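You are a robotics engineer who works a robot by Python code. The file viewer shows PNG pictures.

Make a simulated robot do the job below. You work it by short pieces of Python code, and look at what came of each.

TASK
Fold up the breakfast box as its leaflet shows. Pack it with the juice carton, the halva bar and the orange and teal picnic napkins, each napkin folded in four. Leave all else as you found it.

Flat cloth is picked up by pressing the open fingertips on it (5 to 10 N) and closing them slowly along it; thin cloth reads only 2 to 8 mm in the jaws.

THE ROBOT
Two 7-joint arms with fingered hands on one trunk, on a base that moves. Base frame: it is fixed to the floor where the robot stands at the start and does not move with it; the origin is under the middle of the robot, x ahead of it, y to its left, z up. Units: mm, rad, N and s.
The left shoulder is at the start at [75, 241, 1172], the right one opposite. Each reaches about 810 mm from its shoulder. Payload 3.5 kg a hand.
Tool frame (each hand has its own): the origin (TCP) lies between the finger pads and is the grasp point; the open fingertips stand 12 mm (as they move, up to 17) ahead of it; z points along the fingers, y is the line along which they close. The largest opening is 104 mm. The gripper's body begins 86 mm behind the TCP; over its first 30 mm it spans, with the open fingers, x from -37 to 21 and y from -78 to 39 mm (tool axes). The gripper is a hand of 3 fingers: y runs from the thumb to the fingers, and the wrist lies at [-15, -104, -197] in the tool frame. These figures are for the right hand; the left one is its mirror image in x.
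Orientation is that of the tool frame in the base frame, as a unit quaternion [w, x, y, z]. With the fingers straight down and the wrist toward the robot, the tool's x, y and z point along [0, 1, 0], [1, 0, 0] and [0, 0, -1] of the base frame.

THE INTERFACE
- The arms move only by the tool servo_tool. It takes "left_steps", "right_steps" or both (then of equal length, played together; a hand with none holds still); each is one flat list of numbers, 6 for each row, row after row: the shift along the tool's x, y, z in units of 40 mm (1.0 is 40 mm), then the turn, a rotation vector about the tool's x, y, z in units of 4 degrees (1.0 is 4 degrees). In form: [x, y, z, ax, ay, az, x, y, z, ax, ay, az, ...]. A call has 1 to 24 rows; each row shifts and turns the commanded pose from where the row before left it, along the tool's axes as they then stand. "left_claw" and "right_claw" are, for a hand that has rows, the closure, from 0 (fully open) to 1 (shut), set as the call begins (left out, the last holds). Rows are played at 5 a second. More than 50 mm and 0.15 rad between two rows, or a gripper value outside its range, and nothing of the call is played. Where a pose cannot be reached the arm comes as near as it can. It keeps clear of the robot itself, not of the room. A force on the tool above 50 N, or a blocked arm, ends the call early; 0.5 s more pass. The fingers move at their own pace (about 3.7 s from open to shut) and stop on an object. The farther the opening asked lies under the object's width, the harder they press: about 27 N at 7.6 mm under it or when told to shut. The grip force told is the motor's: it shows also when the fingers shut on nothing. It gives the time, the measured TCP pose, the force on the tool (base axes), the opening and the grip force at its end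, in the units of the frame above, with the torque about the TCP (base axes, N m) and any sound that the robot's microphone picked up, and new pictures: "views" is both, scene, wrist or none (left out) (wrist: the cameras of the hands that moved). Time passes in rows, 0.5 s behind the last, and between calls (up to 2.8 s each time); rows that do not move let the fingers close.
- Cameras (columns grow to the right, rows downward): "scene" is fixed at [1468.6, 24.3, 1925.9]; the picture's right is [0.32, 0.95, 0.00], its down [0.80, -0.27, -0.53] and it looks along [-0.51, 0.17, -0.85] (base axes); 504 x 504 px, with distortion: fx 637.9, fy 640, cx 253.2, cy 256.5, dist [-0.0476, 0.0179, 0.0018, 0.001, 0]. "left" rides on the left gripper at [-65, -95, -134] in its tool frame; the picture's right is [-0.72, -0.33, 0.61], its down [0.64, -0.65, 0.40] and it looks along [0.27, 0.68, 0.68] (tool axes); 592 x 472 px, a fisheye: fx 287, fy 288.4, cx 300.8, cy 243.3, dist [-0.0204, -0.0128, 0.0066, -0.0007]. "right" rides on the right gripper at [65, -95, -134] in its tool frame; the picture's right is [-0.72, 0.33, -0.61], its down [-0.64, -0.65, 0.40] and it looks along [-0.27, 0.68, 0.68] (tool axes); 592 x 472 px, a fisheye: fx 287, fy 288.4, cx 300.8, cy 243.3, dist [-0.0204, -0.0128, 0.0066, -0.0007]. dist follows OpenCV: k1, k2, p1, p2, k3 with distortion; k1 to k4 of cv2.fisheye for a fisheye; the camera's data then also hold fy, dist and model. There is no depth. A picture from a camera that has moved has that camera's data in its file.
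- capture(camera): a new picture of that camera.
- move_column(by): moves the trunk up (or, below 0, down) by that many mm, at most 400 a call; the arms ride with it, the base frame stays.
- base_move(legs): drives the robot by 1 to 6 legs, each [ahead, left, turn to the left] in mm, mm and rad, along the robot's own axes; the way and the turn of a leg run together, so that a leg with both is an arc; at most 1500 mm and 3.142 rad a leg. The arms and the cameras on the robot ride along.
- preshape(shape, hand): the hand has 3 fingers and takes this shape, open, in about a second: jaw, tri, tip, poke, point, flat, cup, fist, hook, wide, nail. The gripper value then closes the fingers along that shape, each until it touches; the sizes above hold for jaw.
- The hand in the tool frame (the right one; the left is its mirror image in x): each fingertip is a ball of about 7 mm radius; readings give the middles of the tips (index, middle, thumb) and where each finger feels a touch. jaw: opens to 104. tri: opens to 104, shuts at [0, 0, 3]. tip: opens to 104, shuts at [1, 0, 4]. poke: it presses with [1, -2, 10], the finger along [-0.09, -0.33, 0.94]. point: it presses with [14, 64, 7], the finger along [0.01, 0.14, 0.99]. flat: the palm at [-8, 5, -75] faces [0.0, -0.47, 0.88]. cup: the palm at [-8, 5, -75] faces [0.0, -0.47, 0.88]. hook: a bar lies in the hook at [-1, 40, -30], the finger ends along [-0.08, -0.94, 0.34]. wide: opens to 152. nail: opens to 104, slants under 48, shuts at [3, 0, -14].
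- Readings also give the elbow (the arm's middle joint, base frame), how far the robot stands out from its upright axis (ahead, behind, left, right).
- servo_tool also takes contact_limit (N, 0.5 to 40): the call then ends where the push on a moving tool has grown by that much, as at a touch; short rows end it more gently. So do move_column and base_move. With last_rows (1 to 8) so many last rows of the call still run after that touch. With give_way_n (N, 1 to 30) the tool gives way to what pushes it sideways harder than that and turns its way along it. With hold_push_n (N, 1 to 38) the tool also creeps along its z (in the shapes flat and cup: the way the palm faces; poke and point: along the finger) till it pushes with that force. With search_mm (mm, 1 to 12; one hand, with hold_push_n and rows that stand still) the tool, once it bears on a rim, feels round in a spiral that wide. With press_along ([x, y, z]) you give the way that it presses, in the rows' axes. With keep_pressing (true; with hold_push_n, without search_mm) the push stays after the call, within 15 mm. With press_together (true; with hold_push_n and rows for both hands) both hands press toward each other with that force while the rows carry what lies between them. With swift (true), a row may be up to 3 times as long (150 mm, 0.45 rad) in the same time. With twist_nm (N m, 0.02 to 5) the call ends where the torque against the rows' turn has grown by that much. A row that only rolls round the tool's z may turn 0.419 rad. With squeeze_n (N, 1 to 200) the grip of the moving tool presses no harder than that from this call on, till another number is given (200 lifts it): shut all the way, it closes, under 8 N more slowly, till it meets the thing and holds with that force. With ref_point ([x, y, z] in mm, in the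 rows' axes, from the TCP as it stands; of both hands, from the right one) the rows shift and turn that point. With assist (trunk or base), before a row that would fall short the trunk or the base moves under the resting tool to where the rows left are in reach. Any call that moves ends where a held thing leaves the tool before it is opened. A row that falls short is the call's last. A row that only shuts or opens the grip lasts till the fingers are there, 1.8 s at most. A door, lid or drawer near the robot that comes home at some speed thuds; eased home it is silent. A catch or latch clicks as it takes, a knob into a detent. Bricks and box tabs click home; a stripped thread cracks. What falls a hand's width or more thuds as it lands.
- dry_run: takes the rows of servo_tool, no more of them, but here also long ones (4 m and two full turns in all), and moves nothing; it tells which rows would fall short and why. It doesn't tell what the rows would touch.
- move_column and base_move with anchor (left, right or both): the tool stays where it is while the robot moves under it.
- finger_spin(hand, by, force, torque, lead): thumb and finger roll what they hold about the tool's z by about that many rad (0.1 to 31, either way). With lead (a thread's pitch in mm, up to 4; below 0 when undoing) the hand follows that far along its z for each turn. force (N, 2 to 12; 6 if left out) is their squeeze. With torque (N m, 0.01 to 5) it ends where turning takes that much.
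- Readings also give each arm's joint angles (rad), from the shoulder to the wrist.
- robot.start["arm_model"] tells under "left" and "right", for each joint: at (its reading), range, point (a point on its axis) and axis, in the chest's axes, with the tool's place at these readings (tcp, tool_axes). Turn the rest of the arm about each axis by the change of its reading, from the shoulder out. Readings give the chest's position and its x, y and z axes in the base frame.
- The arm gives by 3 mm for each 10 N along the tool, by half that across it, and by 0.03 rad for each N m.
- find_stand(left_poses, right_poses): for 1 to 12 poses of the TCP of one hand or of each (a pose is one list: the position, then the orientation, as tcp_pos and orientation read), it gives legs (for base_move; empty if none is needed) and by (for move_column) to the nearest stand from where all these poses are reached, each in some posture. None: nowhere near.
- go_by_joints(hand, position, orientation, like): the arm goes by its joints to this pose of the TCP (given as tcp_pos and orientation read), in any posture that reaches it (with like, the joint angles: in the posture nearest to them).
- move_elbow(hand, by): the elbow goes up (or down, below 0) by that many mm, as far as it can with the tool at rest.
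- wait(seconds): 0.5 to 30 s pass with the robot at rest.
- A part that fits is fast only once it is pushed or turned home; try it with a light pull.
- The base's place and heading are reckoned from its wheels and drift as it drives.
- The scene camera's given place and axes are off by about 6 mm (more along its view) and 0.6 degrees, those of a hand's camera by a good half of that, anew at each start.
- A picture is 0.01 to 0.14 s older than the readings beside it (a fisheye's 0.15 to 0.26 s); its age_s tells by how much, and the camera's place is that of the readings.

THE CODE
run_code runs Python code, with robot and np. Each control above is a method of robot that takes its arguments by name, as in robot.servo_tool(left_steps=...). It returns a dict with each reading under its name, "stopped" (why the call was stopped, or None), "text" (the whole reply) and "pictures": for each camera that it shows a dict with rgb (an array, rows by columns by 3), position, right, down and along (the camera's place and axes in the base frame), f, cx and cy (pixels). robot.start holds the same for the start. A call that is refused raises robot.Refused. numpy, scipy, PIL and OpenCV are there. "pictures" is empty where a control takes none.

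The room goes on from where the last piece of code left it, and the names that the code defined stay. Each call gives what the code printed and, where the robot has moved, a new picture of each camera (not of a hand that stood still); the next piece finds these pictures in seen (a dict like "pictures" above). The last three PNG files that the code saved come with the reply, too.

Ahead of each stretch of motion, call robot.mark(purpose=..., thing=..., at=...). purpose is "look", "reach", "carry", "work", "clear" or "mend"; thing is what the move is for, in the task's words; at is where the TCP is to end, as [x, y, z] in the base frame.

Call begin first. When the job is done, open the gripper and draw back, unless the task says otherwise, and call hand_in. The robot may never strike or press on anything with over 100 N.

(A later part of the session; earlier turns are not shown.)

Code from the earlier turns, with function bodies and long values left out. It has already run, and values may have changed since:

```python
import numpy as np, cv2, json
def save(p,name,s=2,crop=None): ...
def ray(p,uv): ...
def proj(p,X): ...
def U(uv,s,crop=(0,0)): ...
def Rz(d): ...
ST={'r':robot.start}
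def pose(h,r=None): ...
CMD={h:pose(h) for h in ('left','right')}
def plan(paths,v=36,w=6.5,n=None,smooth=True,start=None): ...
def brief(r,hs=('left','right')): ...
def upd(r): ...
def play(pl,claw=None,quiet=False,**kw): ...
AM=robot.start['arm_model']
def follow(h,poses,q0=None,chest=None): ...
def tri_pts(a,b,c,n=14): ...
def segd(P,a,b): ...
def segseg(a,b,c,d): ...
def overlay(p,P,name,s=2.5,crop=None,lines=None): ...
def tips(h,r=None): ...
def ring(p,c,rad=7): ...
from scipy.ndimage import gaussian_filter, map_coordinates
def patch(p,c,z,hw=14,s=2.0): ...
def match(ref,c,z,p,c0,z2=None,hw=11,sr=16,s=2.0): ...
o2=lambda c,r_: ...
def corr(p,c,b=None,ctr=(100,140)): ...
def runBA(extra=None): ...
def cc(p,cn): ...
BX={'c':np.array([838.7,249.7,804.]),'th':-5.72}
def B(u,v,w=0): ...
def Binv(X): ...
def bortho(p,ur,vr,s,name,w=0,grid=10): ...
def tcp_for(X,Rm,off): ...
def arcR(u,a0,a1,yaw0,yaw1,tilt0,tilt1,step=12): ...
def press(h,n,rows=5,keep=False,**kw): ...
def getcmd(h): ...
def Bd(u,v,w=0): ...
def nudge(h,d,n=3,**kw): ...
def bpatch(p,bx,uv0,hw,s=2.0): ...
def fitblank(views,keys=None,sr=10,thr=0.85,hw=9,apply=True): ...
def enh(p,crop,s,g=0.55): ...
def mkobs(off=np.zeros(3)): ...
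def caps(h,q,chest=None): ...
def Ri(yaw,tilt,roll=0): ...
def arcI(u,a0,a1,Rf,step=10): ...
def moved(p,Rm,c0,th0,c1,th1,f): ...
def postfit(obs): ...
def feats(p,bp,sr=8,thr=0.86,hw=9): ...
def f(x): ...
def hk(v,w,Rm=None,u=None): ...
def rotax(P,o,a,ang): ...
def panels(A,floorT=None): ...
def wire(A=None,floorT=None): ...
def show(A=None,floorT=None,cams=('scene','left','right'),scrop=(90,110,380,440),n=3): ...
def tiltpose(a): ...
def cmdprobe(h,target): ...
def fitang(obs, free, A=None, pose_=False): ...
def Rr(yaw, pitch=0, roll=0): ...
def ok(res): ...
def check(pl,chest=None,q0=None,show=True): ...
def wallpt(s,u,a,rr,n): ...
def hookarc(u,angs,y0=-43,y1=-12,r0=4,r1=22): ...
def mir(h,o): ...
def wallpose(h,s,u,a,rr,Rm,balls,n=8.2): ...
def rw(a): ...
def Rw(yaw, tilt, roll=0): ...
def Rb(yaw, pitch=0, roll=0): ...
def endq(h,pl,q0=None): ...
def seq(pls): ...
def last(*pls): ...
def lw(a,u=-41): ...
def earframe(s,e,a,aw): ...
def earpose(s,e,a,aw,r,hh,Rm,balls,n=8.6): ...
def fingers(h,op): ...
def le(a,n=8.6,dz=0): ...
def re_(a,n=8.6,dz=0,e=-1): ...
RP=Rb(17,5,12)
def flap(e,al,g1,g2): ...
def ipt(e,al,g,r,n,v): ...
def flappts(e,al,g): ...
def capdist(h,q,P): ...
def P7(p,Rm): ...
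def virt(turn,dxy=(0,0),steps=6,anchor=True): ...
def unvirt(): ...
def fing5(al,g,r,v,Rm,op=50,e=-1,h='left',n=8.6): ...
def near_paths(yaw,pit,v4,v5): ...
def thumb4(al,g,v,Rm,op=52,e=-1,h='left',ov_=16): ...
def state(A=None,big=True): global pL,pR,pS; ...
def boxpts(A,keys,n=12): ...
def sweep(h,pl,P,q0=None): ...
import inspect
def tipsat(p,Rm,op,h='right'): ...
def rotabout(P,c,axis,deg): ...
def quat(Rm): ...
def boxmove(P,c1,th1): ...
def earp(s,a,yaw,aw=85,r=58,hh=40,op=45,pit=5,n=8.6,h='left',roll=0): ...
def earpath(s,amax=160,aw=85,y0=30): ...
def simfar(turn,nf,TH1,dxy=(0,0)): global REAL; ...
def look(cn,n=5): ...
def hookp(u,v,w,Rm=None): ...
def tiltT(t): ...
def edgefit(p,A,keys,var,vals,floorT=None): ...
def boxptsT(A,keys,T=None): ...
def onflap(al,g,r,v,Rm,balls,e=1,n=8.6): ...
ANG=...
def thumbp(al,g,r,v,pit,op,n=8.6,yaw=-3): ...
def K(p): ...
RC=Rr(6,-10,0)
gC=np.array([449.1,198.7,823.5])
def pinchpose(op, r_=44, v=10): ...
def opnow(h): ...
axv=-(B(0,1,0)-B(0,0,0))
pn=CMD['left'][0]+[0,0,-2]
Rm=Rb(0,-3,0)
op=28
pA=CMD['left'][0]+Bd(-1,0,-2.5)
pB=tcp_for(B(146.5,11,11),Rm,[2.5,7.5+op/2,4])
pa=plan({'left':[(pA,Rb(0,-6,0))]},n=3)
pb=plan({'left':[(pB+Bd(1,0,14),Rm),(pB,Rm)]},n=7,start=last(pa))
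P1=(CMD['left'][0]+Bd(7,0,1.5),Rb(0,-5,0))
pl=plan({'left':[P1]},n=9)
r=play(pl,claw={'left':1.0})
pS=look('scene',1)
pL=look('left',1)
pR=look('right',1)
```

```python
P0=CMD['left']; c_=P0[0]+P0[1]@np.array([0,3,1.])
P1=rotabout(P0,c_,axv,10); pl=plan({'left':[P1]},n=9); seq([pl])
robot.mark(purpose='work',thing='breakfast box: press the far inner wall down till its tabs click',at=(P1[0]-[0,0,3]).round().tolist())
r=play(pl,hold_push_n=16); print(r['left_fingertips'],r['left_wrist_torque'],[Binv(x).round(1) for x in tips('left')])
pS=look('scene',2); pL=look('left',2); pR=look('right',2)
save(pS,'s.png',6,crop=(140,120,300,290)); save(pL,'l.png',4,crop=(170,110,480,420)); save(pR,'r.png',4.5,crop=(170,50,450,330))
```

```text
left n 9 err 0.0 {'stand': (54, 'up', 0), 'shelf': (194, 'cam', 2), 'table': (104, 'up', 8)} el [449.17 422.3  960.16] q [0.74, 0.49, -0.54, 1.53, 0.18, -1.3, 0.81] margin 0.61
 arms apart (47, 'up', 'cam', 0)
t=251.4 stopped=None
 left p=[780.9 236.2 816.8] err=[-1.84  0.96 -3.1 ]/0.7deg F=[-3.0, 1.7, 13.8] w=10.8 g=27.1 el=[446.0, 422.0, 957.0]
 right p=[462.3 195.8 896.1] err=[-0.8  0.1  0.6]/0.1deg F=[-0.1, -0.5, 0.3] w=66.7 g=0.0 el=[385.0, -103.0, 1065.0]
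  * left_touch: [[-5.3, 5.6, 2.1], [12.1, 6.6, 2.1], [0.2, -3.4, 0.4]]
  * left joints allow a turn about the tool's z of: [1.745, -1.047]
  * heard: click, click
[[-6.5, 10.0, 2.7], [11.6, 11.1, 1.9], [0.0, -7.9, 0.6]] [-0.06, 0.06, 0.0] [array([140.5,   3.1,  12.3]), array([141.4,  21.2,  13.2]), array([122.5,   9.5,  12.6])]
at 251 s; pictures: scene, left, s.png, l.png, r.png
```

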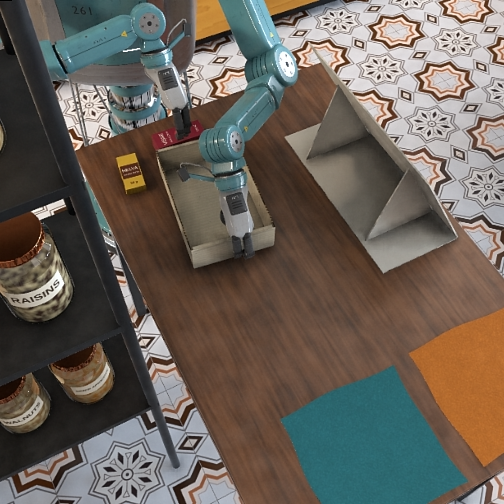

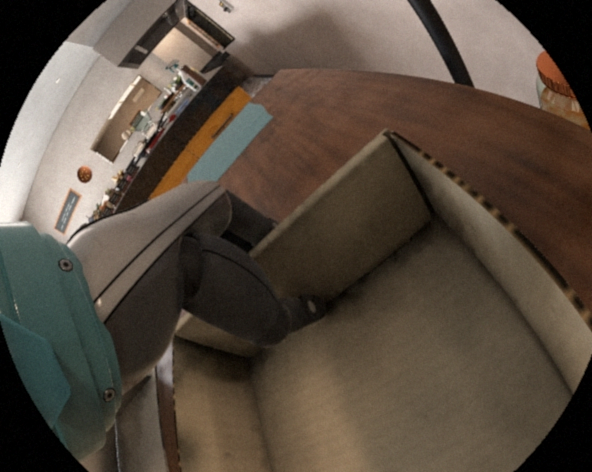

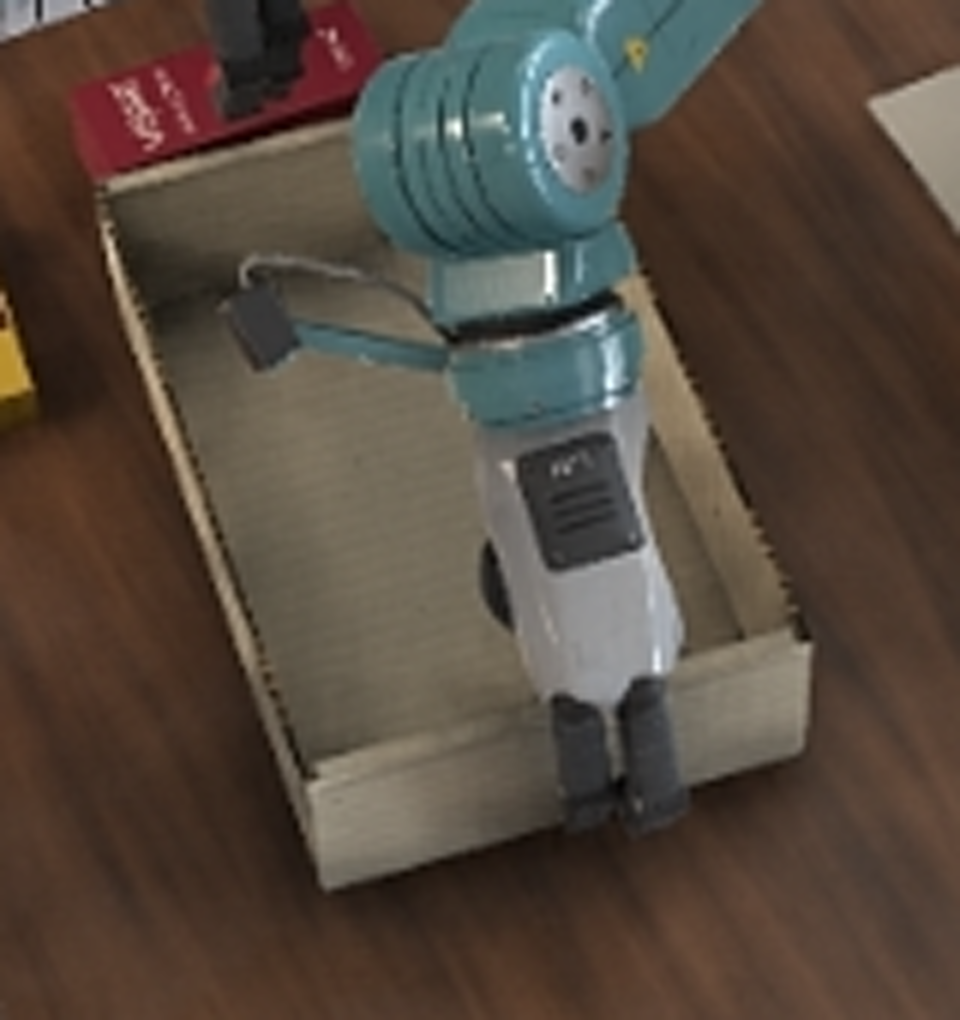

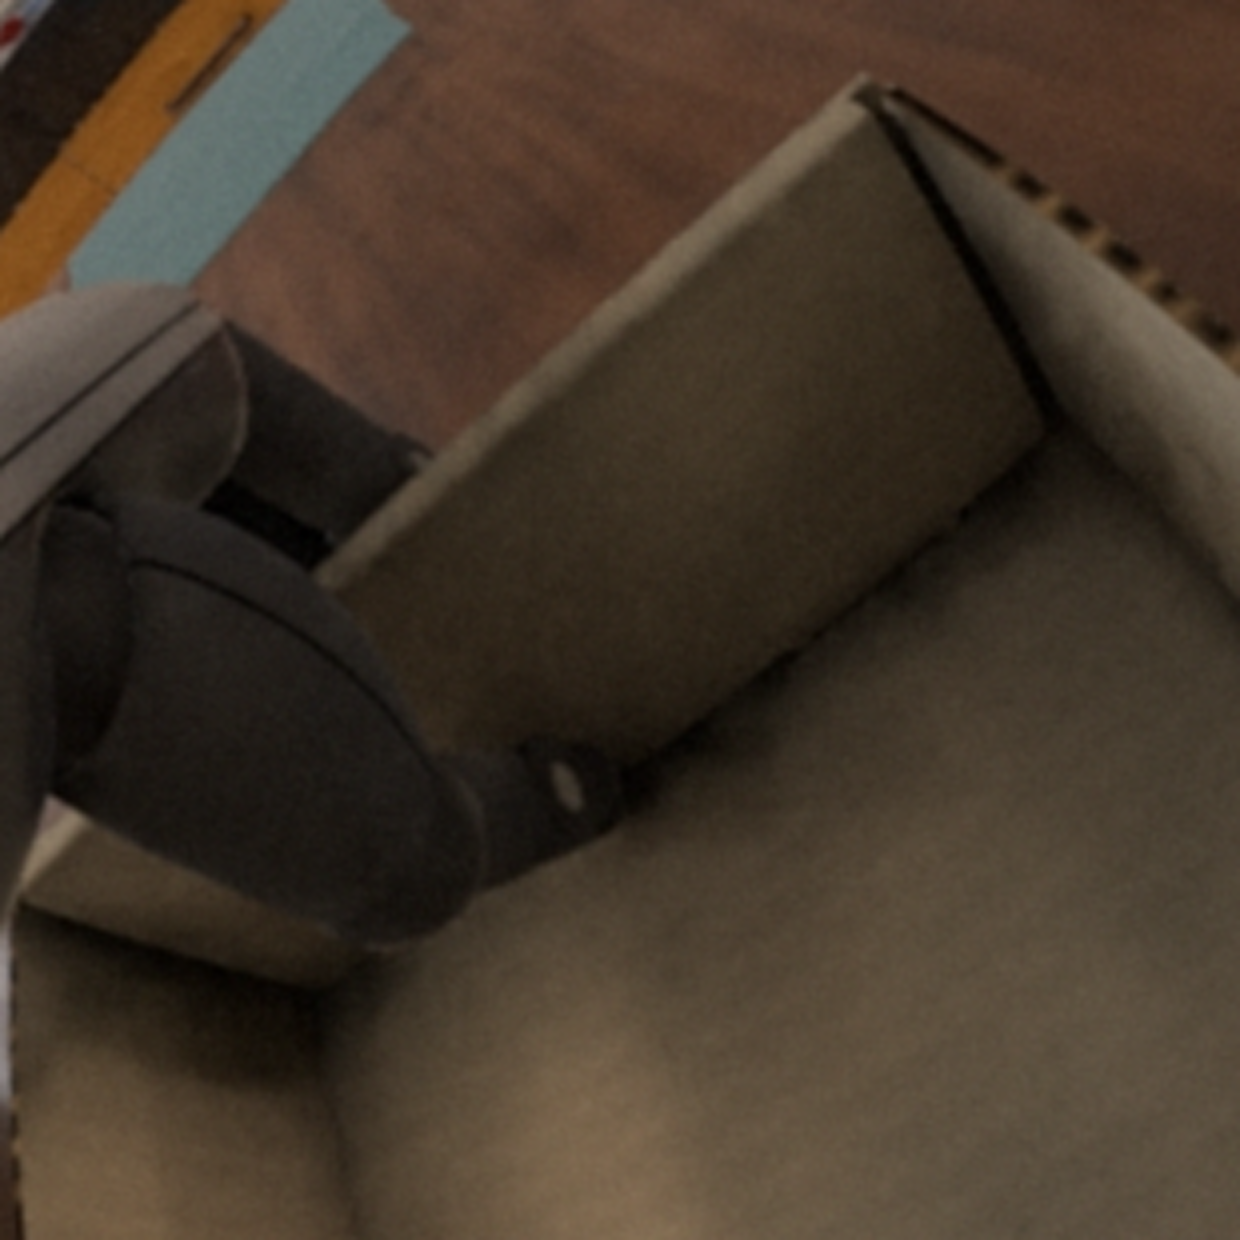

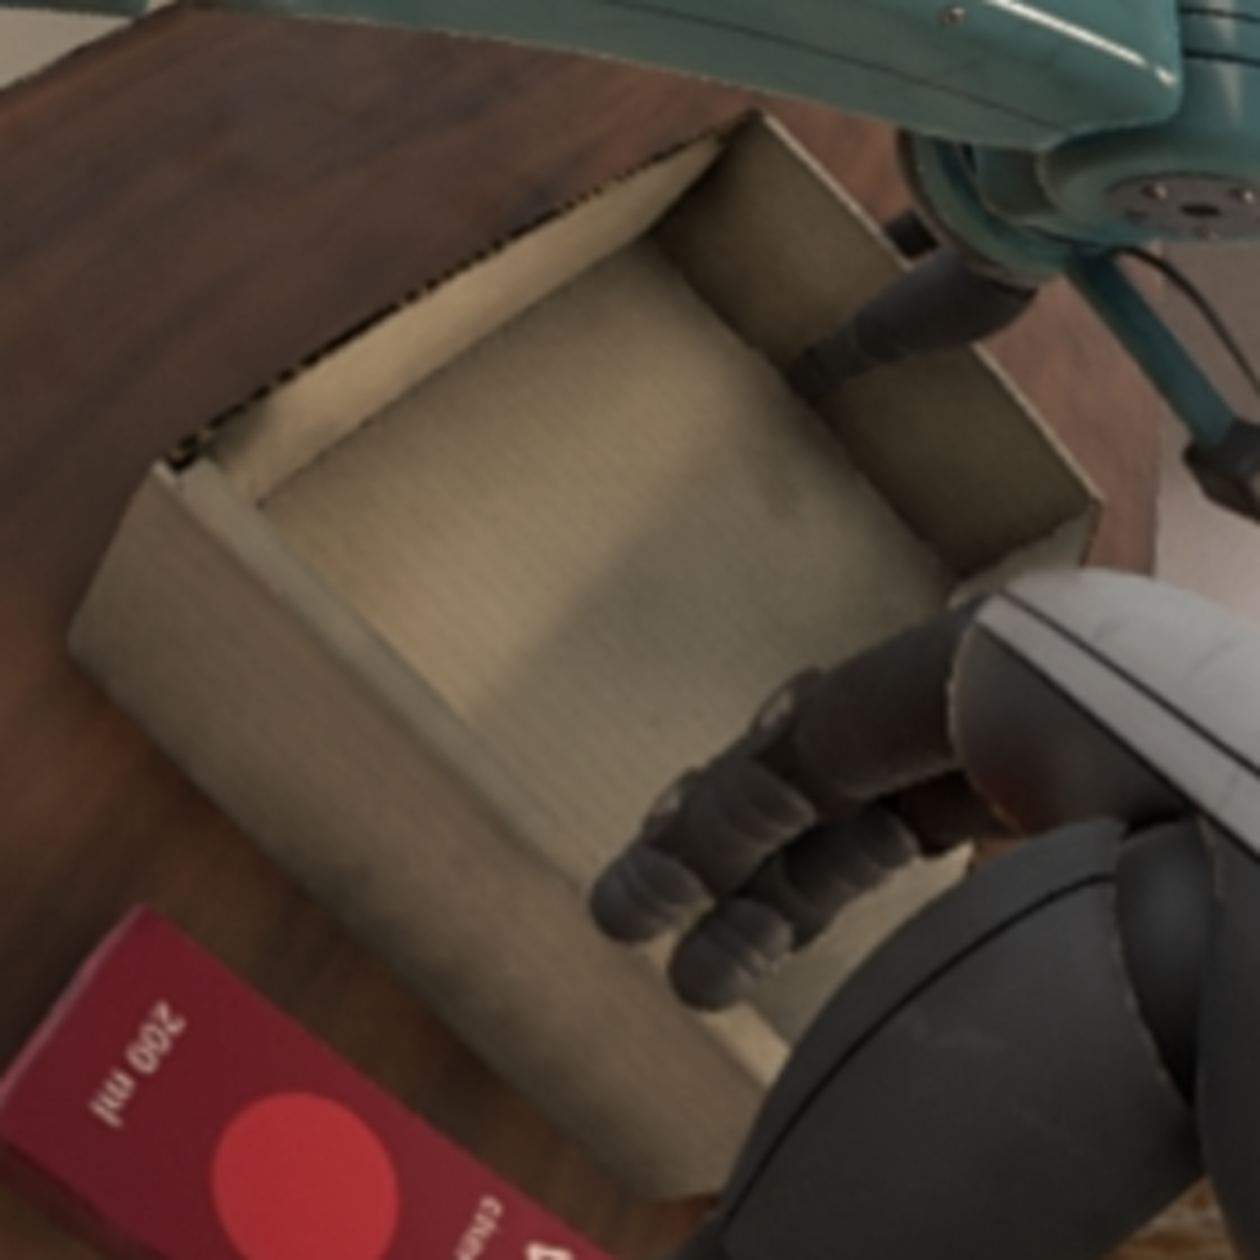

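```python
for k,v_ in robot.start.items():
    if k not in('pictures','arm_model','text'): print(k,v_)
print(np.round(AM['left']['range'],2).tolist())
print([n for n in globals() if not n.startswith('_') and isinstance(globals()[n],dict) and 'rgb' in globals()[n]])
```

```text
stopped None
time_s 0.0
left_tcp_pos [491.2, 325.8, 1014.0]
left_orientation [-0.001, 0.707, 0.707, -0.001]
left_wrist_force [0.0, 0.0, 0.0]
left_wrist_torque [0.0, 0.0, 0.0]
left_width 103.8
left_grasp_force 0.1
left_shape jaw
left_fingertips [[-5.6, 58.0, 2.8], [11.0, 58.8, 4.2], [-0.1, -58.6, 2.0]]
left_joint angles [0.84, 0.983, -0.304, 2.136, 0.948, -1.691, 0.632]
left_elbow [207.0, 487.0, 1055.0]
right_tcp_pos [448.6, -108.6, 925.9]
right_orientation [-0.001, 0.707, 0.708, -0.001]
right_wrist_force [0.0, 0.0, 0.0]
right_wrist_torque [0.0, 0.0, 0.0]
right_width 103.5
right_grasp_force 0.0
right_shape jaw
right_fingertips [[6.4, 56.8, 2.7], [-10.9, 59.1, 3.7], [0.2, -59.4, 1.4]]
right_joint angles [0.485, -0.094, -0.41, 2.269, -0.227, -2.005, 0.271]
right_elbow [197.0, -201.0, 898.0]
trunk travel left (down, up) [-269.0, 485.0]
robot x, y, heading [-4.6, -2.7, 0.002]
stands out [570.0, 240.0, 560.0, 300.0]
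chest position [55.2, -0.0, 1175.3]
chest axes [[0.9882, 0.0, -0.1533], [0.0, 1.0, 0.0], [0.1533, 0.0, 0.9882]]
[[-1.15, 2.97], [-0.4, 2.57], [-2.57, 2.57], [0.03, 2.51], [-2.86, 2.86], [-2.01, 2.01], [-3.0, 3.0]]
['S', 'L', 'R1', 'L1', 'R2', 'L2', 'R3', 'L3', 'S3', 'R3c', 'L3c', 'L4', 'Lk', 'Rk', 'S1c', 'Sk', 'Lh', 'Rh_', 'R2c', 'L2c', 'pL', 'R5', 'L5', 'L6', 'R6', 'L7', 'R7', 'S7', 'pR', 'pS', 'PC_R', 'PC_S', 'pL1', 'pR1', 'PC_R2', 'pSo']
at 251 s; pictures: none, as the robot has not moved
```

```python
getcmd('left'); pc_,Rn=CMD['left']; pa_=pose('left')[0]; print(pc_,pa_)
pf=np.array([pc_[0]-1.5,pc_[1]+.5,pa_[2]+3.5]); pg=pf+[30,-2,0]
Rg=Rb(0.5,0,0)
pa=plan({'left':[(pf+[2,0,0],Rb(0,2,0)),(pg,Rg)]},v=9,w=3); pa['left']+=[(pg+[0,0,-1.5],Rg)]
pb={'left':[(pg+[0,0,-1.5],Rg)]*3}
pc=plan({'left':[(pg+[0,2,66],Rg),(np.array([775,290,925.]),Rr(8,10,0))]},v=24,w=4,start=last(pa,pb)); pb['left']+=pc['left']
seq([pa,pb]); print(seq.good)
if seq.good:
    robot.mark(purpose='carry',thing='breakfast box: make room beside the juice carton',at=pg.round().tolist())
    r=play(pa)
    if not r['stopped']:
        robot.mark(purpose='clear',thing='breakfast box',at=pb['left'][-1][0].round().tolist())
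        r=play(pb,claw={'left':1-40/104})
    pS=look('scene',3); pL=look('left',2); pR=look('right',2)
    ANG.update(EF=90,sF=90,iF=90,wL=88,wR=88); BX['c']=B(28,2,0); BX['th']=1.0
    overlay(pS,None,'s.png',6,(140,120,300,300),wire(ANG)); overlay(pL,None,'l.png',2.4,None,wire(ANG)); overlay(pR,None,'r.png',4.5,(150,30,450,330),wire(ANG))
```

```text
[780.31 236.57 807.12] [780.9 236.2 816.8]
left n 8 err 0.0 {'stand': (55, 'up', 2), 'shelf': (191, 'cam', 7), 'table': (102, 'up', 0)} el [472.15 397.87 979.44] q [0.87, 0.43, -0.53, 1.3, 0.26, -1.28, 0.71] margin 0.68
 arms apart (43, 'up', 'cam', 7)
left n 11 err 0.0 {'stand': (15, 'up', 10), 'shelf': (191, 'cam', 2), 'table': (123, 'up', 0)} el [453.64 462.65 985.46] q [0.77, 0.64, -0.43, 1.81, 0.22, -1.54, 0.83] margin 0.47
 arms apart (43, 'up', 'cam', 2)
True
t=253.4 stopped=None
 left p=[808.9 234.8 818.8] err=[ 0.09 -0.27  0.  ]/0.5deg F=[-0.4, 0.0, 0.3] w=10.5 g=26.4 el=[472.0, 398.0, 977.0]
 right p=[463.5 195.9 895.8] err=[0.4 0.2 0.3]/0.2deg F=[-0.1, -0.7, 0.1] w=66.7 g=0.1 el=[385.0, -102.0, 1065.0]
  * left_touch: [[-6.6, 5.6, 2.7], [10.6, 7.4, 3.2], [-0.6, -3.3, 0.8]]
  * left joints allow a turn about the tool's z of: [1.396, -1.222]
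t=257.2 stopped=None
 left p=[774.4 289.5 925.1] err=[-0.6 -0.5  0.1]/0.5deg F=[-0.1, -0.6, -0.2] w=40.0 g=0.0 el=[453.0, 463.0, 984.0]
 right p=[463.5 195.8 895.6] err=[0.4 0.1 0.1]/0.2deg F=[-0.2, -0.7, 0.2] w=66.7 g=0.0 el=[385.0, -103.0, 1065.0]
  * left joints allow a turn about the tool's z of: [2.443, -1.047]
at 257 s; pictures: scene, left, s.png, l.png, r.png
```

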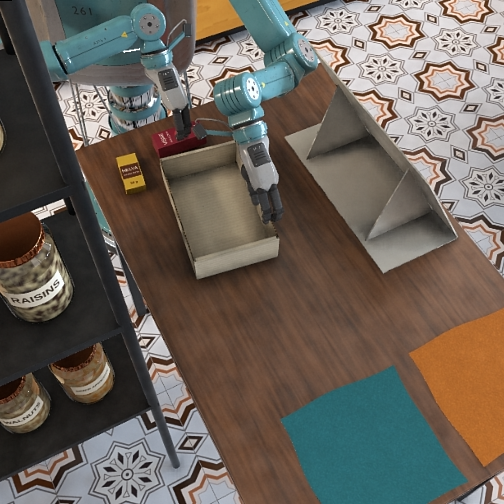

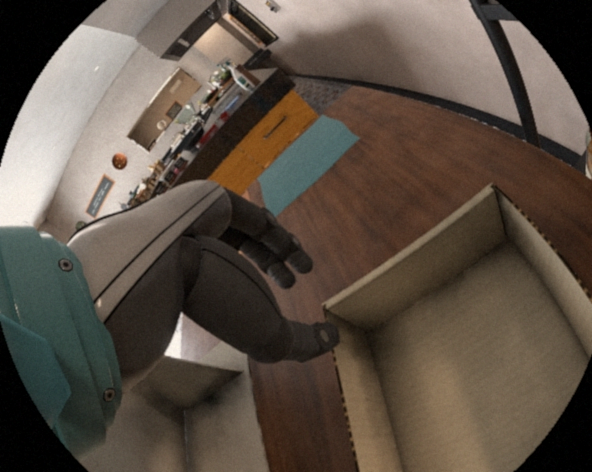

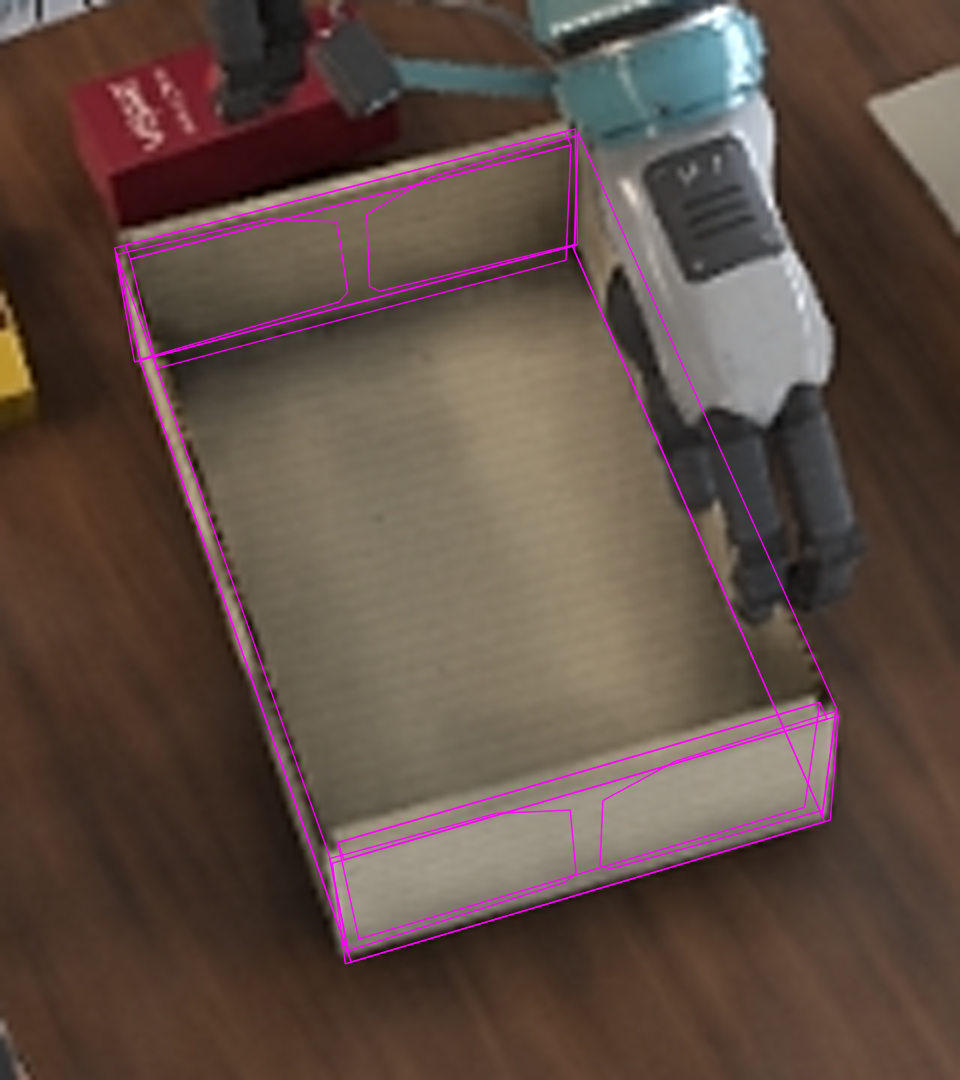

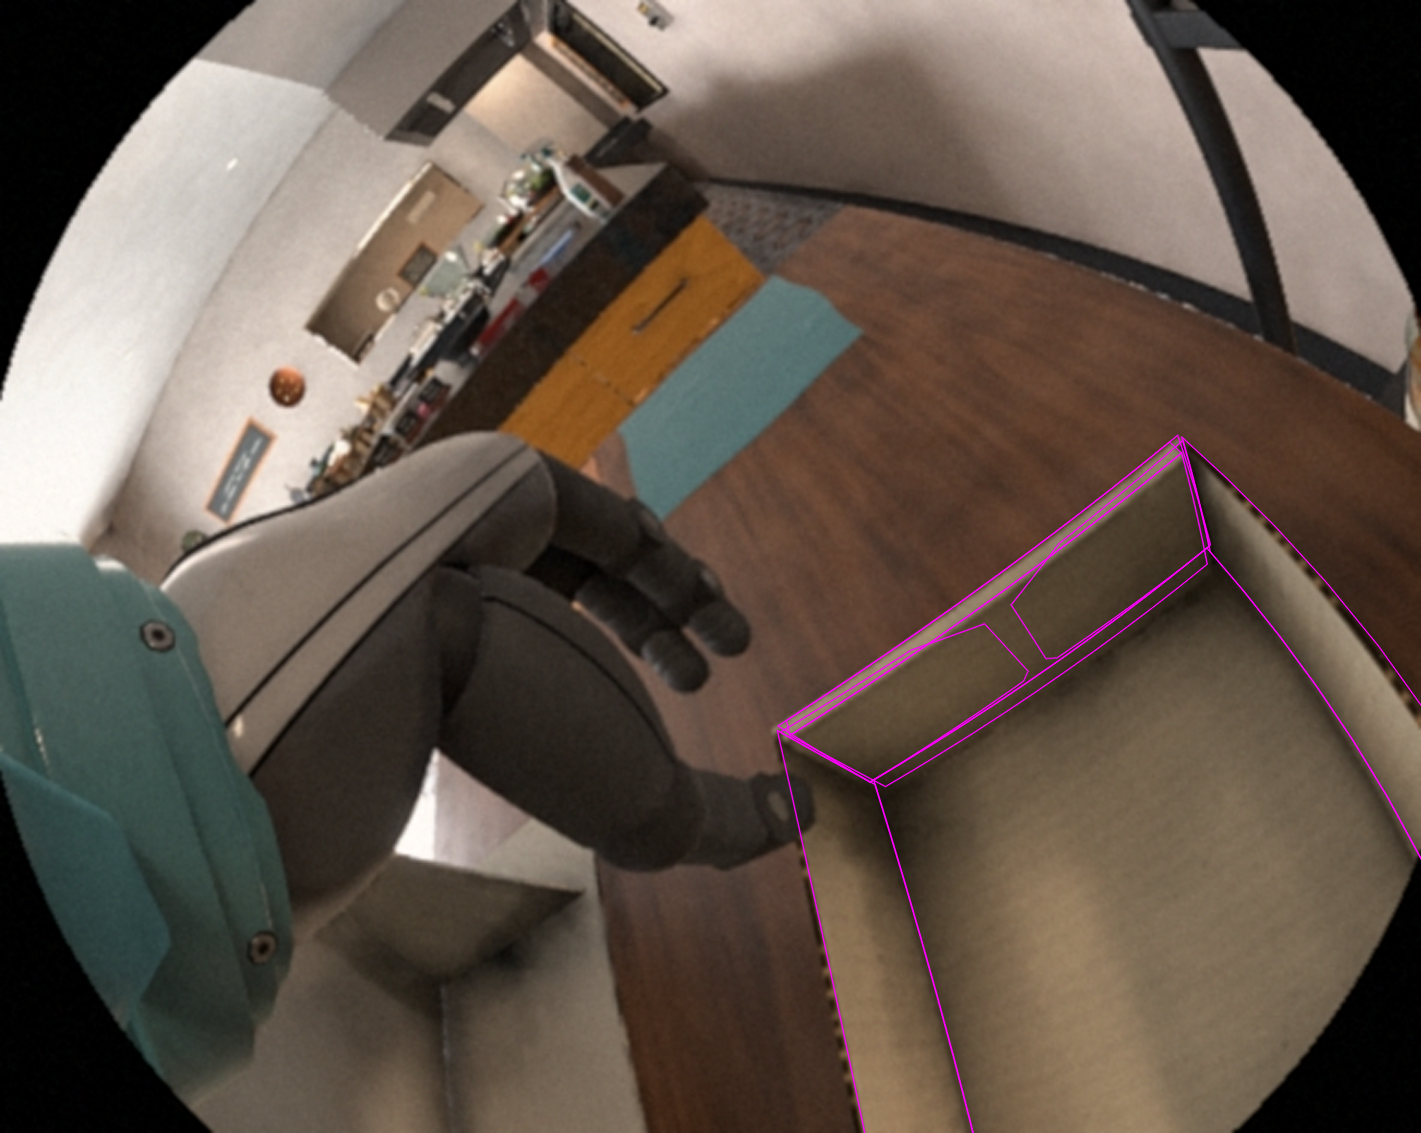

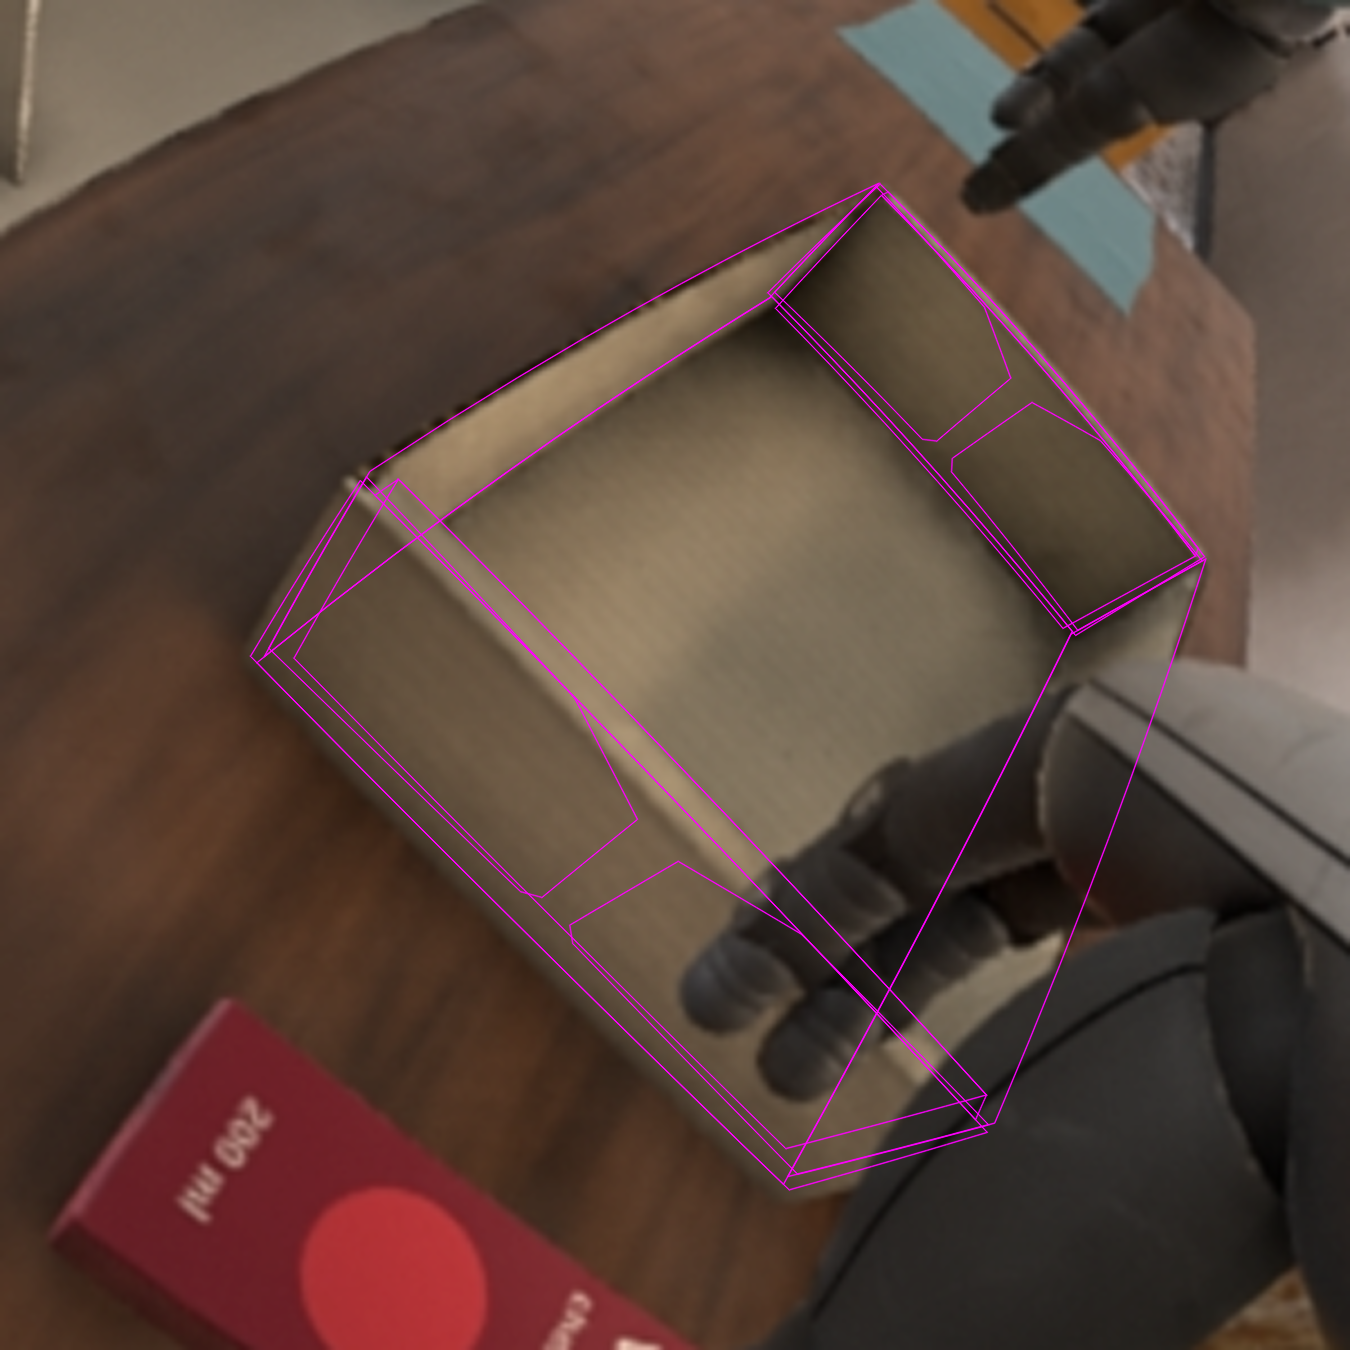

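```python
def sil(p,h,uv,x=0):
    P0,Rm=pose(h); o=Rm.T@(p['position']-P0); d=ray(p,uv)@Rm; t=(x-o[0])/d[:,0]; return (o+d*t[:,None])[:,1:].round(0).tolist()
print('R op66',sil(pR,'right',U([(620,855),(640,888),(730,910),(800,890),(870,878),(1000,800),(1055,745)],2.4)),ST['r']['right_fingertips'])
print('L op40',sil(pL,'left',U([(815,800),(795,835),(725,868),(650,870),(560,835),(440,745)],2.4)),ST['r']['left_fingertips'])
def fitbox(views,x0=None,show=True):
    # edge fit of the finished box: rim and outer bottom edges
    zs=65.5
    Ls=[((-139.5,-86,64),(-139.5,86,64)),((139.5,-86,64),(139.5,86,64)),((-128,-87.5,64.5),(128,-87.5,64.5)),((-128,87.5,64.5),(128,87.5,64.5)),((139.5,-86,-2.8),(139.5,86,-2.8)),((-139.5,-86,-2.8),(-139.5,86,-2.8))]
    G=[]
    for p in views:
        a=p['rgb'].astype(np.float32); g=gaussian_filter(a[...,1]-0.6*a[...,0],0.8); G.append(np.gradient(g))
    def sc(x):
        s=0; T=Rz(x[2]); c=np.array([x[0],x[1],802.8])
        for p,(gy,gx) in zip(views,G):
            for a,b in Ls:
                a=np.array(a,float);b=np.array(b,float); uv=proj(p,c+(a+(b-a)*np.linspace(0,1,30)[:,None])@T.T)
                d=np.gradient(uv,axis=0); n=np.c_[-d[:,1],d[:,0]]; n/=np.linalg.norm(n,axis=1)[:,None]+1e-9
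                s+=abs((map_coordinates(gx,uv[:,::-1].T,order=1)*n[:,0]+map_coordinates(gy,uv[:,::-1].T,order=1)*n[:,1]).mean())
        return -s
    from scipy.optimize import minimize
    x0=np.array(x0 if x0 is not None else [BX['c'][0],BX['c'][1],BX['th']]); best=None
    for d in ([0,0,0],[4,0,0],[-4,0,0],[0,4,0],[0,-4,0],[0,0,2],[0,0,-2]):
        o=minimize(sc,x0+d,method='Nelder-Mead',options=dict(xatol=.1,fatol=.01,initial_simplex=x0+d+np.r_[np.zeros((1,3)),np.diag([2,2,1.])]))
        if best is None or o.fun<best.fun: best=o
    if show: print('box',best.x.round(1),round(-best.fun,1))
    return best.x
fitbox([pS]); fitbox([pR]); fitbox([pL]); x=fitbox([pS,pR,pL]); BX['c'][:2]=x[:2]; BX['th']=x[2]
```

```text
R op66 [[-39.0, 21.0], [-50.0, 4.0], [-57.0, -32.0], [-55.0, -49.0], [-54.0, -64.0], [-46.0, -85.0], [-40.0, -94.0]] [[5.8, 40.6, 4.0], [-10.9, 40.0, 3.7], [0.7, -41.5, 1.9]]
L op40 [[-23.0, 20.0], [-37.0, 0.0], [-49.0, -33.0], [-52.0, -54.0], [-49.0, -72.0], [-39.0, -92.0]] [[-5.9, 26.7, 4.2], [10.9, 27.0, 3.9], [-0.2, -27.5, 2.2]]
box [675.1 218.6   0.2] 47.0
box [677.2 223.7   0.8] 20.3
box [676.3 226.6   0.7] 15.1
box [676.  223.6   0.4] 66.0
at 257 s; pictures: none, as the robot has not moved
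```

```python
BX['c'][:2]=[676.7,224.8]; BX['th']=0.7
REAL=ST['r']; CMDreal=dict(CMD); BX0={'c':BX['c'].copy(),'th':BX['th']}
def packplans():
    global gC,RC,gH,RHa
    RC=Rr(6,-10,0); gC=np.array([449.1,198.7,824.5])
    LP=(np.array([575,440,1075.]),Rr(5,-5,0))
    p1=plan({'right':[(gC+[1,0,34],RC),(gC,RC)],'left':[(np.array([700,320,1010.]),Rr(8,2,0)),LP]},v=30,w=5)
    plC=B(-80,0,24.5+.5); RP=Rb(0,-10,0)
    p2=plan({'right':[(gC+[3,0,45],RC),(gC+[40,6,84],Rr(4,-10,0)),(plC+[-22,-4,80],RP),(plC+[0,0,45],RP),(plC,RP)]},v=26,w=4,start=last(p1))
    RHa=Rr(1.1,0,0); gH=np.array([509.5,70.5,815.])
    p3=plan({'right':[(plC+[2,0,52],RP),(gH+[20,30,80],Rr(1,-3,0)),(gH+[0,0,40],RHa),(gH,RHa)]},v=30,w=4,start=last(p1,p2))
    plH=B(-30,-3,15.5); RQ=Rb(90,0,0)
    p4=plan({'right':[(gH+[0,0,45],Rr(6,0,0)),(gH+[35,35,92],Rr(35,0,0)),(plH+[-15,-15,88],Rb(84,0,0)),(plH+[0,0,50],RQ),(plH,RQ)]},v=26,w=7,start=last(p1,p2,p3))
    return [p1,p2,p3,p4]
for t in (9,17.3):
    print(t,virt(t)); check({'left':[CMD['left']],'right':[CMD['right']]})
seq(packplans()); unvirt()
```

```text
9 2.7847474288855413e-13
left n 1 err 0.0 {'stand': (33, 'up', 0), 'shelf': (236, 'cam', 0), 'table': (133, 'up', 0)} el [439.05 448.98 989.47] q [0.93, 0.43, -0.57, 1.63, 0.17, -1.49, 0.78] margin 0.52
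right n 1 err 0.0 {'stand': (239, 'cam', 0), 'shelf': (206, 'up', 0), 'table': (203, 'up', 0)} el [ 421.75  -99.97 1058.91] q [1.33, -0.06, -1.52, 1.92, 0.7, -1.81, 1.59] margin 0.20
 arms apart (85, 'up', 'cam', 0)
17.3 4.2537719614005497e-13
left n 1 err 0.0 {'stand': (45, 'fore', 0), 'shelf': (236, 'cam', 0), 'table': (147, 'up', 0)} el [ 422.35  436.08 1003.1 ] q [1.04, 0.23, -0.68, 1.43, 0.15, -1.41, 0.74] margin 0.60
right n 1 err 0.0 {'stand': (239, 'cam', 0), 'shelf': (172, 'up', 0), 'table': (197, 'up', 0)} el [ 454.64  -92.94 1053.32] q [1.31, 0.08, -1.49, 2.05, 0.7, -1.89, 1.68] margin 0.12
 arms apart (89, 'up', 'cam', 0)
left n 12 err 0.0 {'stand': (15, 'fore', 5), 'shelf': (239, 'cam', 0), 'table': (149, 'up', 0)} el [ 359.81  612.42 1093.8 ] q [1.19, 0.9, -0.46, 2.12, 1.06, -1.98, 0.83] margin 0.01
right n 12 err 0.0 {'stand': (239, 'cam', 0), 'shelf': (173, 'up', 0), 'table': (141, 'wr', 11)} el [ 438.59  -97.22 1021.28] q [1.2, 0.1, -1.63, 1.97, 0.58, -1.75, 1.69] margin 0.12
 arms apart (90, 'up', 'cam', 0)
right n 13 err 0.0 {'stand': (168, 'cam', 9), 'shelf': (160, 'up', 7), 'table': (144, 'wr', 12)} el [ 450.99  -60.89 1050.24] q [1.3, -0.03, -1.49, 1.38, 0.67, -1.49, 1.39] margin 0.14
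 arms apart (125, 'cam', 'cam', 7)
right n 12 err 0.0 {'stand': (170, 'cam', 1), 'shelf': (159, 'fing', 11), 'table': (124, 'wr', 11)} el [ 409.27 -225.95 1028.6 ] q [1.18, 0.53, -1.64, 2.19, 0.34, -1.62, 1.64] margin 0.25
 arms apart (136, 'th', 'cam', 2)
right n 19 err 0.0 {'stand': (188, 'fing', 18), 'shelf': (79, 'fore', 13), 'table': (127, 'wr', 18)} el [ 459.73  -67.27 1069.98] q [1.37, -0.0, -1.46, 0.82, 1.75, -0.97, -0.95] margin 0.22
 arms apart (209, 'fing', 'hand', 14)
at 257 s; pictures: none, as the robot has not moved
```

```python
def packplans():
    global gC,RC,gH,RHa,plC,plH,RP,RQ
    RC=Rr(6,-10,0); gC=np.array([449.1,198.7,824.5])
    LP=(np.array([770,385,975.]),Rr(14,12,0))
    p1=plan({'right':[(gC+[1,0,34],RC),(gC,RC)],'left':[LP]},v=22,w=5)
    plC=B(-80,0,24.5+.5); RP=Rb(0,-10,0)
    p2=plan({'right':[(gC+[3,0,45],RC),(gC+[40,6,84],Rr(4,-10,0)),(plC+[-22,-4,80],RP),(plC+[0,0,45],RP),(plC,RP)]},v=26,w=4,start=last(p1))
    RHa=Rr(1.1,0,0); gH=np.array([509.5,70.5,815.])
    p3=plan({'right':[(plC+[2,0,52],RP),(gH+[20,30,80],Rr(1,-3,0)),(gH+[0,0,40],RHa),(gH,RHa)]},v=30,w=4,start=last(p1,p2))
    plH=B(-30,-3,15.5); RQ=Rb(90,0,0)
    p4=plan({'right':[(gH+[0,0,45],Rr(6,0,0)),(gH+[35,35,92],Rr(35,0,0)),(plH+[-15,-15,88],Rb(84,0,0)),(plH+[0,0,50],RQ),(plH,RQ)]},v=26,w=7,start=last(p1,p2,p3))
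    p5=plan({'right':[(plH+[0,0,70],RQ),(B(-150,-10,95),Rb(15,10,0)),(B(-165,-5,30),Rb(0,15,0)),(B(85,-5,30),Rb(0,25,0))]},v=26,w=7,start=last(p1,p2,p3,p4))
    return [p1,p2,p3,p4,p5]
virt(17.3); seq(packplans()); unvirt()
```

```text
left n 7 err 0.0 {'stand': (-7, 'fore', 6), 'shelf': (243, 'cam', 0), 'table': (148, 'up', 0)} el [ 413.5   489.63 1015.81] q [1.05, 0.41, -0.56, 1.57, 0.22, -1.5, 0.7] margin 0.51
right n 7 err 0.0 {'stand': (239, 'cam', 0), 'shelf': (173, 'up', 0), 'table': (141, 'wr', 6)} el [ 438.59  -97.22 1021.27] q [1.2, 0.1, -1.63, 1.97, 0.58, -1.75, 1.69] margin 0.13
 arms apart (91, 'up', 'cam', 0)
right n 13 err 0.0 {'stand': (168, 'cam', 9), 'shelf': (160, 'up', 7), 'table': (144, 'wr', 12)} el [ 450.99  -60.89 1050.23] q [1.3, -0.03, -1.49, 1.38, 0.67, -1.49, 1.39] margin 0.14
 arms apart (66, 'fore', 'cam', 8)
right n 12 err 0.0 {'stand': (170, 'cam', 1), 'shelf': (159, 'fing', 11), 'table': (124, 'wr', 11)} el [ 409.27 -225.95 1028.59] q [1.18, 0.53, -1.64, 2.19, 0.34, -1.62, 1.64] margin 0.25
 arms apart (71, 'cam', 'wr', 2)
right n 19 err 0.0 {'stand': (188, 'fing', 18), 'shelf': (79, 'fore', 13), 'table': (127, 'wr', 18)} el [ 459.72  -67.27 1069.98] q [1.37, -0.0, -1.46, 0.82, 1.75, -0.97, -0.95] margin 0.22
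 arms apart (76, 'cam', 'wr', 14)
right n 28 err 0.0 {'stand': (172, 'cam', 26), 'shelf': (83, 'fore', 3), 'table': (93, 'cam', 26)} el [ 448.1   -22.14 1061.78] q [1.35, -0.16, -1.77, 0.91, 0.17, -1.03, 1.67] margin 0.20
 arms apart (73, 'cam', 'wr', 3)
at 257 s; pictures: none, as the robot has not moved
```

```python
src=inspect.getsource(packplans).replace("def packplans():","def packplans(LP):").replace("    LP=(np.array([770,385,975.]),Rr(14,12,0))\n","")
exec(src)
virt(17.3)
for LP in ((np.array([790,340,960.]),Rr(16,14,0)),(np.array([815,355,965.]),Rr(14,18,0))):
    print(LP[0]); seq(packplans(LP))
unvirt()
```

```text
[790. 340. 960.]
left n 5 err 0.0 {'stand': (23, 'fore', 4), 'shelf': (241, 'cam', 0), 'table': (149, 'up', 0)} el [ 426.33  451.91 1014.89] q [1.08, 0.28, -0.64, 1.44, 0.09, -1.45, 0.79] margin 0.56
right n 5 err 0.0 {'stand': (240, 'cam', 0), 'shelf': (174, 'up', 0), 'table': (141, 'wr', 4)} el [ 438.59  -97.22 1021.27] q [1.2, 0.1, -1.63, 1.97, 0.58, -1.75, 1.69] margin 0.13
 arms apart (89, 'up', 'cam', 0)
right n 13 err 0.0 {'stand': (168, 'cam', 9), 'shelf': (160, 'up', 7), 'table': (144, 'wr', 12)} el [ 450.99  -60.89 1050.23] q [1.3, -0.03, -1.49, 1.38, 0.67, -1.49, 1.39] margin 0.14
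 arms apart (27, 'fore', 'cam', 9)
right n 12 err 0.0 {'stand': (170, 'cam', 1), 'shelf': (159, 'fing', 11), 'table': (124, 'wr', 11)} el [ 409.27 -225.95 1028.59] q [1.18, 0.53, -1.64, 2.19, 0.34, -1.62, 1.64] margin 0.25
 arms apart (33, 'fore', 'cam', 2)
right n 19 err 0.0 {'stand': (188, 'fing', 18), 'shelf': (79, 'fore', 13), 'table': (127, 'wr', 18)} el [ 459.72  -67.27 1069.98] q [1.37, -0.0, -1.46, 0.82, 1.75, -0.97, -0.95] margin 0.22
 arms apart (26, 'cam', 'wr', 14)
right n 28 err 0.0 {'stand': (172, 'cam', 26), 'shelf': (83, 'fore', 3), 'table': (93, 'cam', 26)} el [ 448.1   -22.14 1061.78] q [1.35, -0.16, -1.77, 0.91, 0.17, -1.03, 1.67] margin 0.20
 arms apart (23, 'cam', 'wr', 3)
[815. 355. 965.]
left n 5 err 0.0 {'stand': (13, 'fore', 4), 'shelf': (243, 'cam', 0), 'table': (149, 'up', 0)} el [ 427.68  457.93 1019.8 ] q [1.1, 0.3, -0.63, 1.38, 0.08, -1.31, 0.76] margin 0.61
right n 5 err 0.0 {'stand': (240, 'cam', 0), 'shelf': (174, 'up', 0), 'table': (141, 'wr', 4)} el [ 438.59  -97.22 1021.27] q [1.2, 0.1, -1.63, 1.97, 0.58, -1.75, 1.69] margin 0.13
 arms apart (90, 'up', 'cam', 0)
right n 13 err 0.0 {'stand': (168, 'cam', 9), 'shelf': (160, 'up', 7), 'table': (144, 'wr', 12)} el [ 450.99  -60.89 1050.23] q [1.3, -0.03, -1.49, 1.38, 0.67, -1.49, 1.39] margin 0.14
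 arms apart (41, 'fore', 'cam', 9)
right n 12 err 0.0 {'stand': (170, 'cam', 1), 'shelf': (159, 'fing', 11), 'table': (124, 'wr', 11)} el [ 409.27 -225.95 1028.59] q [1.18, 0.53, -1.64, 2.19, 0.34, -1.62, 1.64] margin 0.25
 arms apart (46, 'fore', 'cam', 1)
right n 19 err 0.0 {'stand': (188, 'fing', 18), 'shelf': (79, 'fore', 13), 'table': (127, 'wr', 18)} el [ 459.72  -67.27 1069.98] q [1.37, -0.0, -1.46, 0.82, 1.75, -0.97, -0.95] margin 0.22
 arms apart (43, 'cam', 'wr', 14)
right n 28 err 0.0 {'stand': (172, 'cam', 26), 'shelf': (83, 'fore', 3), 'table': (93, 'cam', 26)} el [ 448.1   -22.14 1061.78] q [1.35, -0.16, -1.77, 0.91, 0.17, -1.03, 1.67] margin 0.20
 arms apart (40, 'cam', 'wr', 3)
at 257 s; pictures: none, as the robot has not moved
```

```python
LP=(np.array([790,340,962.]),Rr(16,14,0))
pR0=look('right',3); pL0=look('left',3)
robot.mark(purpose='reach',thing='juice carton',at=CMD['right'][0].round().tolist())
r=upd(robot.base_move(legs=[[0,0,0.30]],anchor='both')); brief(r); print(r['robot x, y, heading'],r['chest position'],r['left_joint angles'],r['right_joint angles'])
pS=look('scene',3); pL=look('left',3); pR=look('right',3)
fitbox([pR]); fitbox([pL])
def cuboid(c,L_,W_,H_,yaw):
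    T=Rz(yaw); V=np.array([[sx*L_/2,sy*W_/2,z] for z in (0,-H_) for sx,sy in((1,1),(1,-1),(-1,-1),(-1,1))])@T.T+c
    return [V[[0,1,2,3,0]],V[[4,5,6,7,4]]]+[V[[i,i+4]] for i in range(4)]
```

```text
t=260.5 stopped=None
 left p=[774.8 286.8 925.2] err=[-0.2 -3.2  0.2]/0.5deg F=[0.2, 0.2, -0.1] w=40.0 g=0.1 el=[424.0, 434.0, 1001.0]
 right p=[464.  194.6 895.9] err=[ 0.9 -1.1  0.4]/0.5deg F=[-0.1, -0.3, 0.3] w=66.7 g=0.1 el=[454.0, -93.0, 1053.0]
[101.0, 141.8, -0.01] [157.6, 142.5, 1175.4] [1.038, 0.236, -0.677, 1.442, 0.141, -1.415, 0.737] [1.311, 0.07, -1.487, 2.042, 0.703, -1.897, 1.679]
box [677.8 220.9   0.4] 18.4
box [676.3 223.7  -0. ] 14.1
at 261 s; pictures: scene
```

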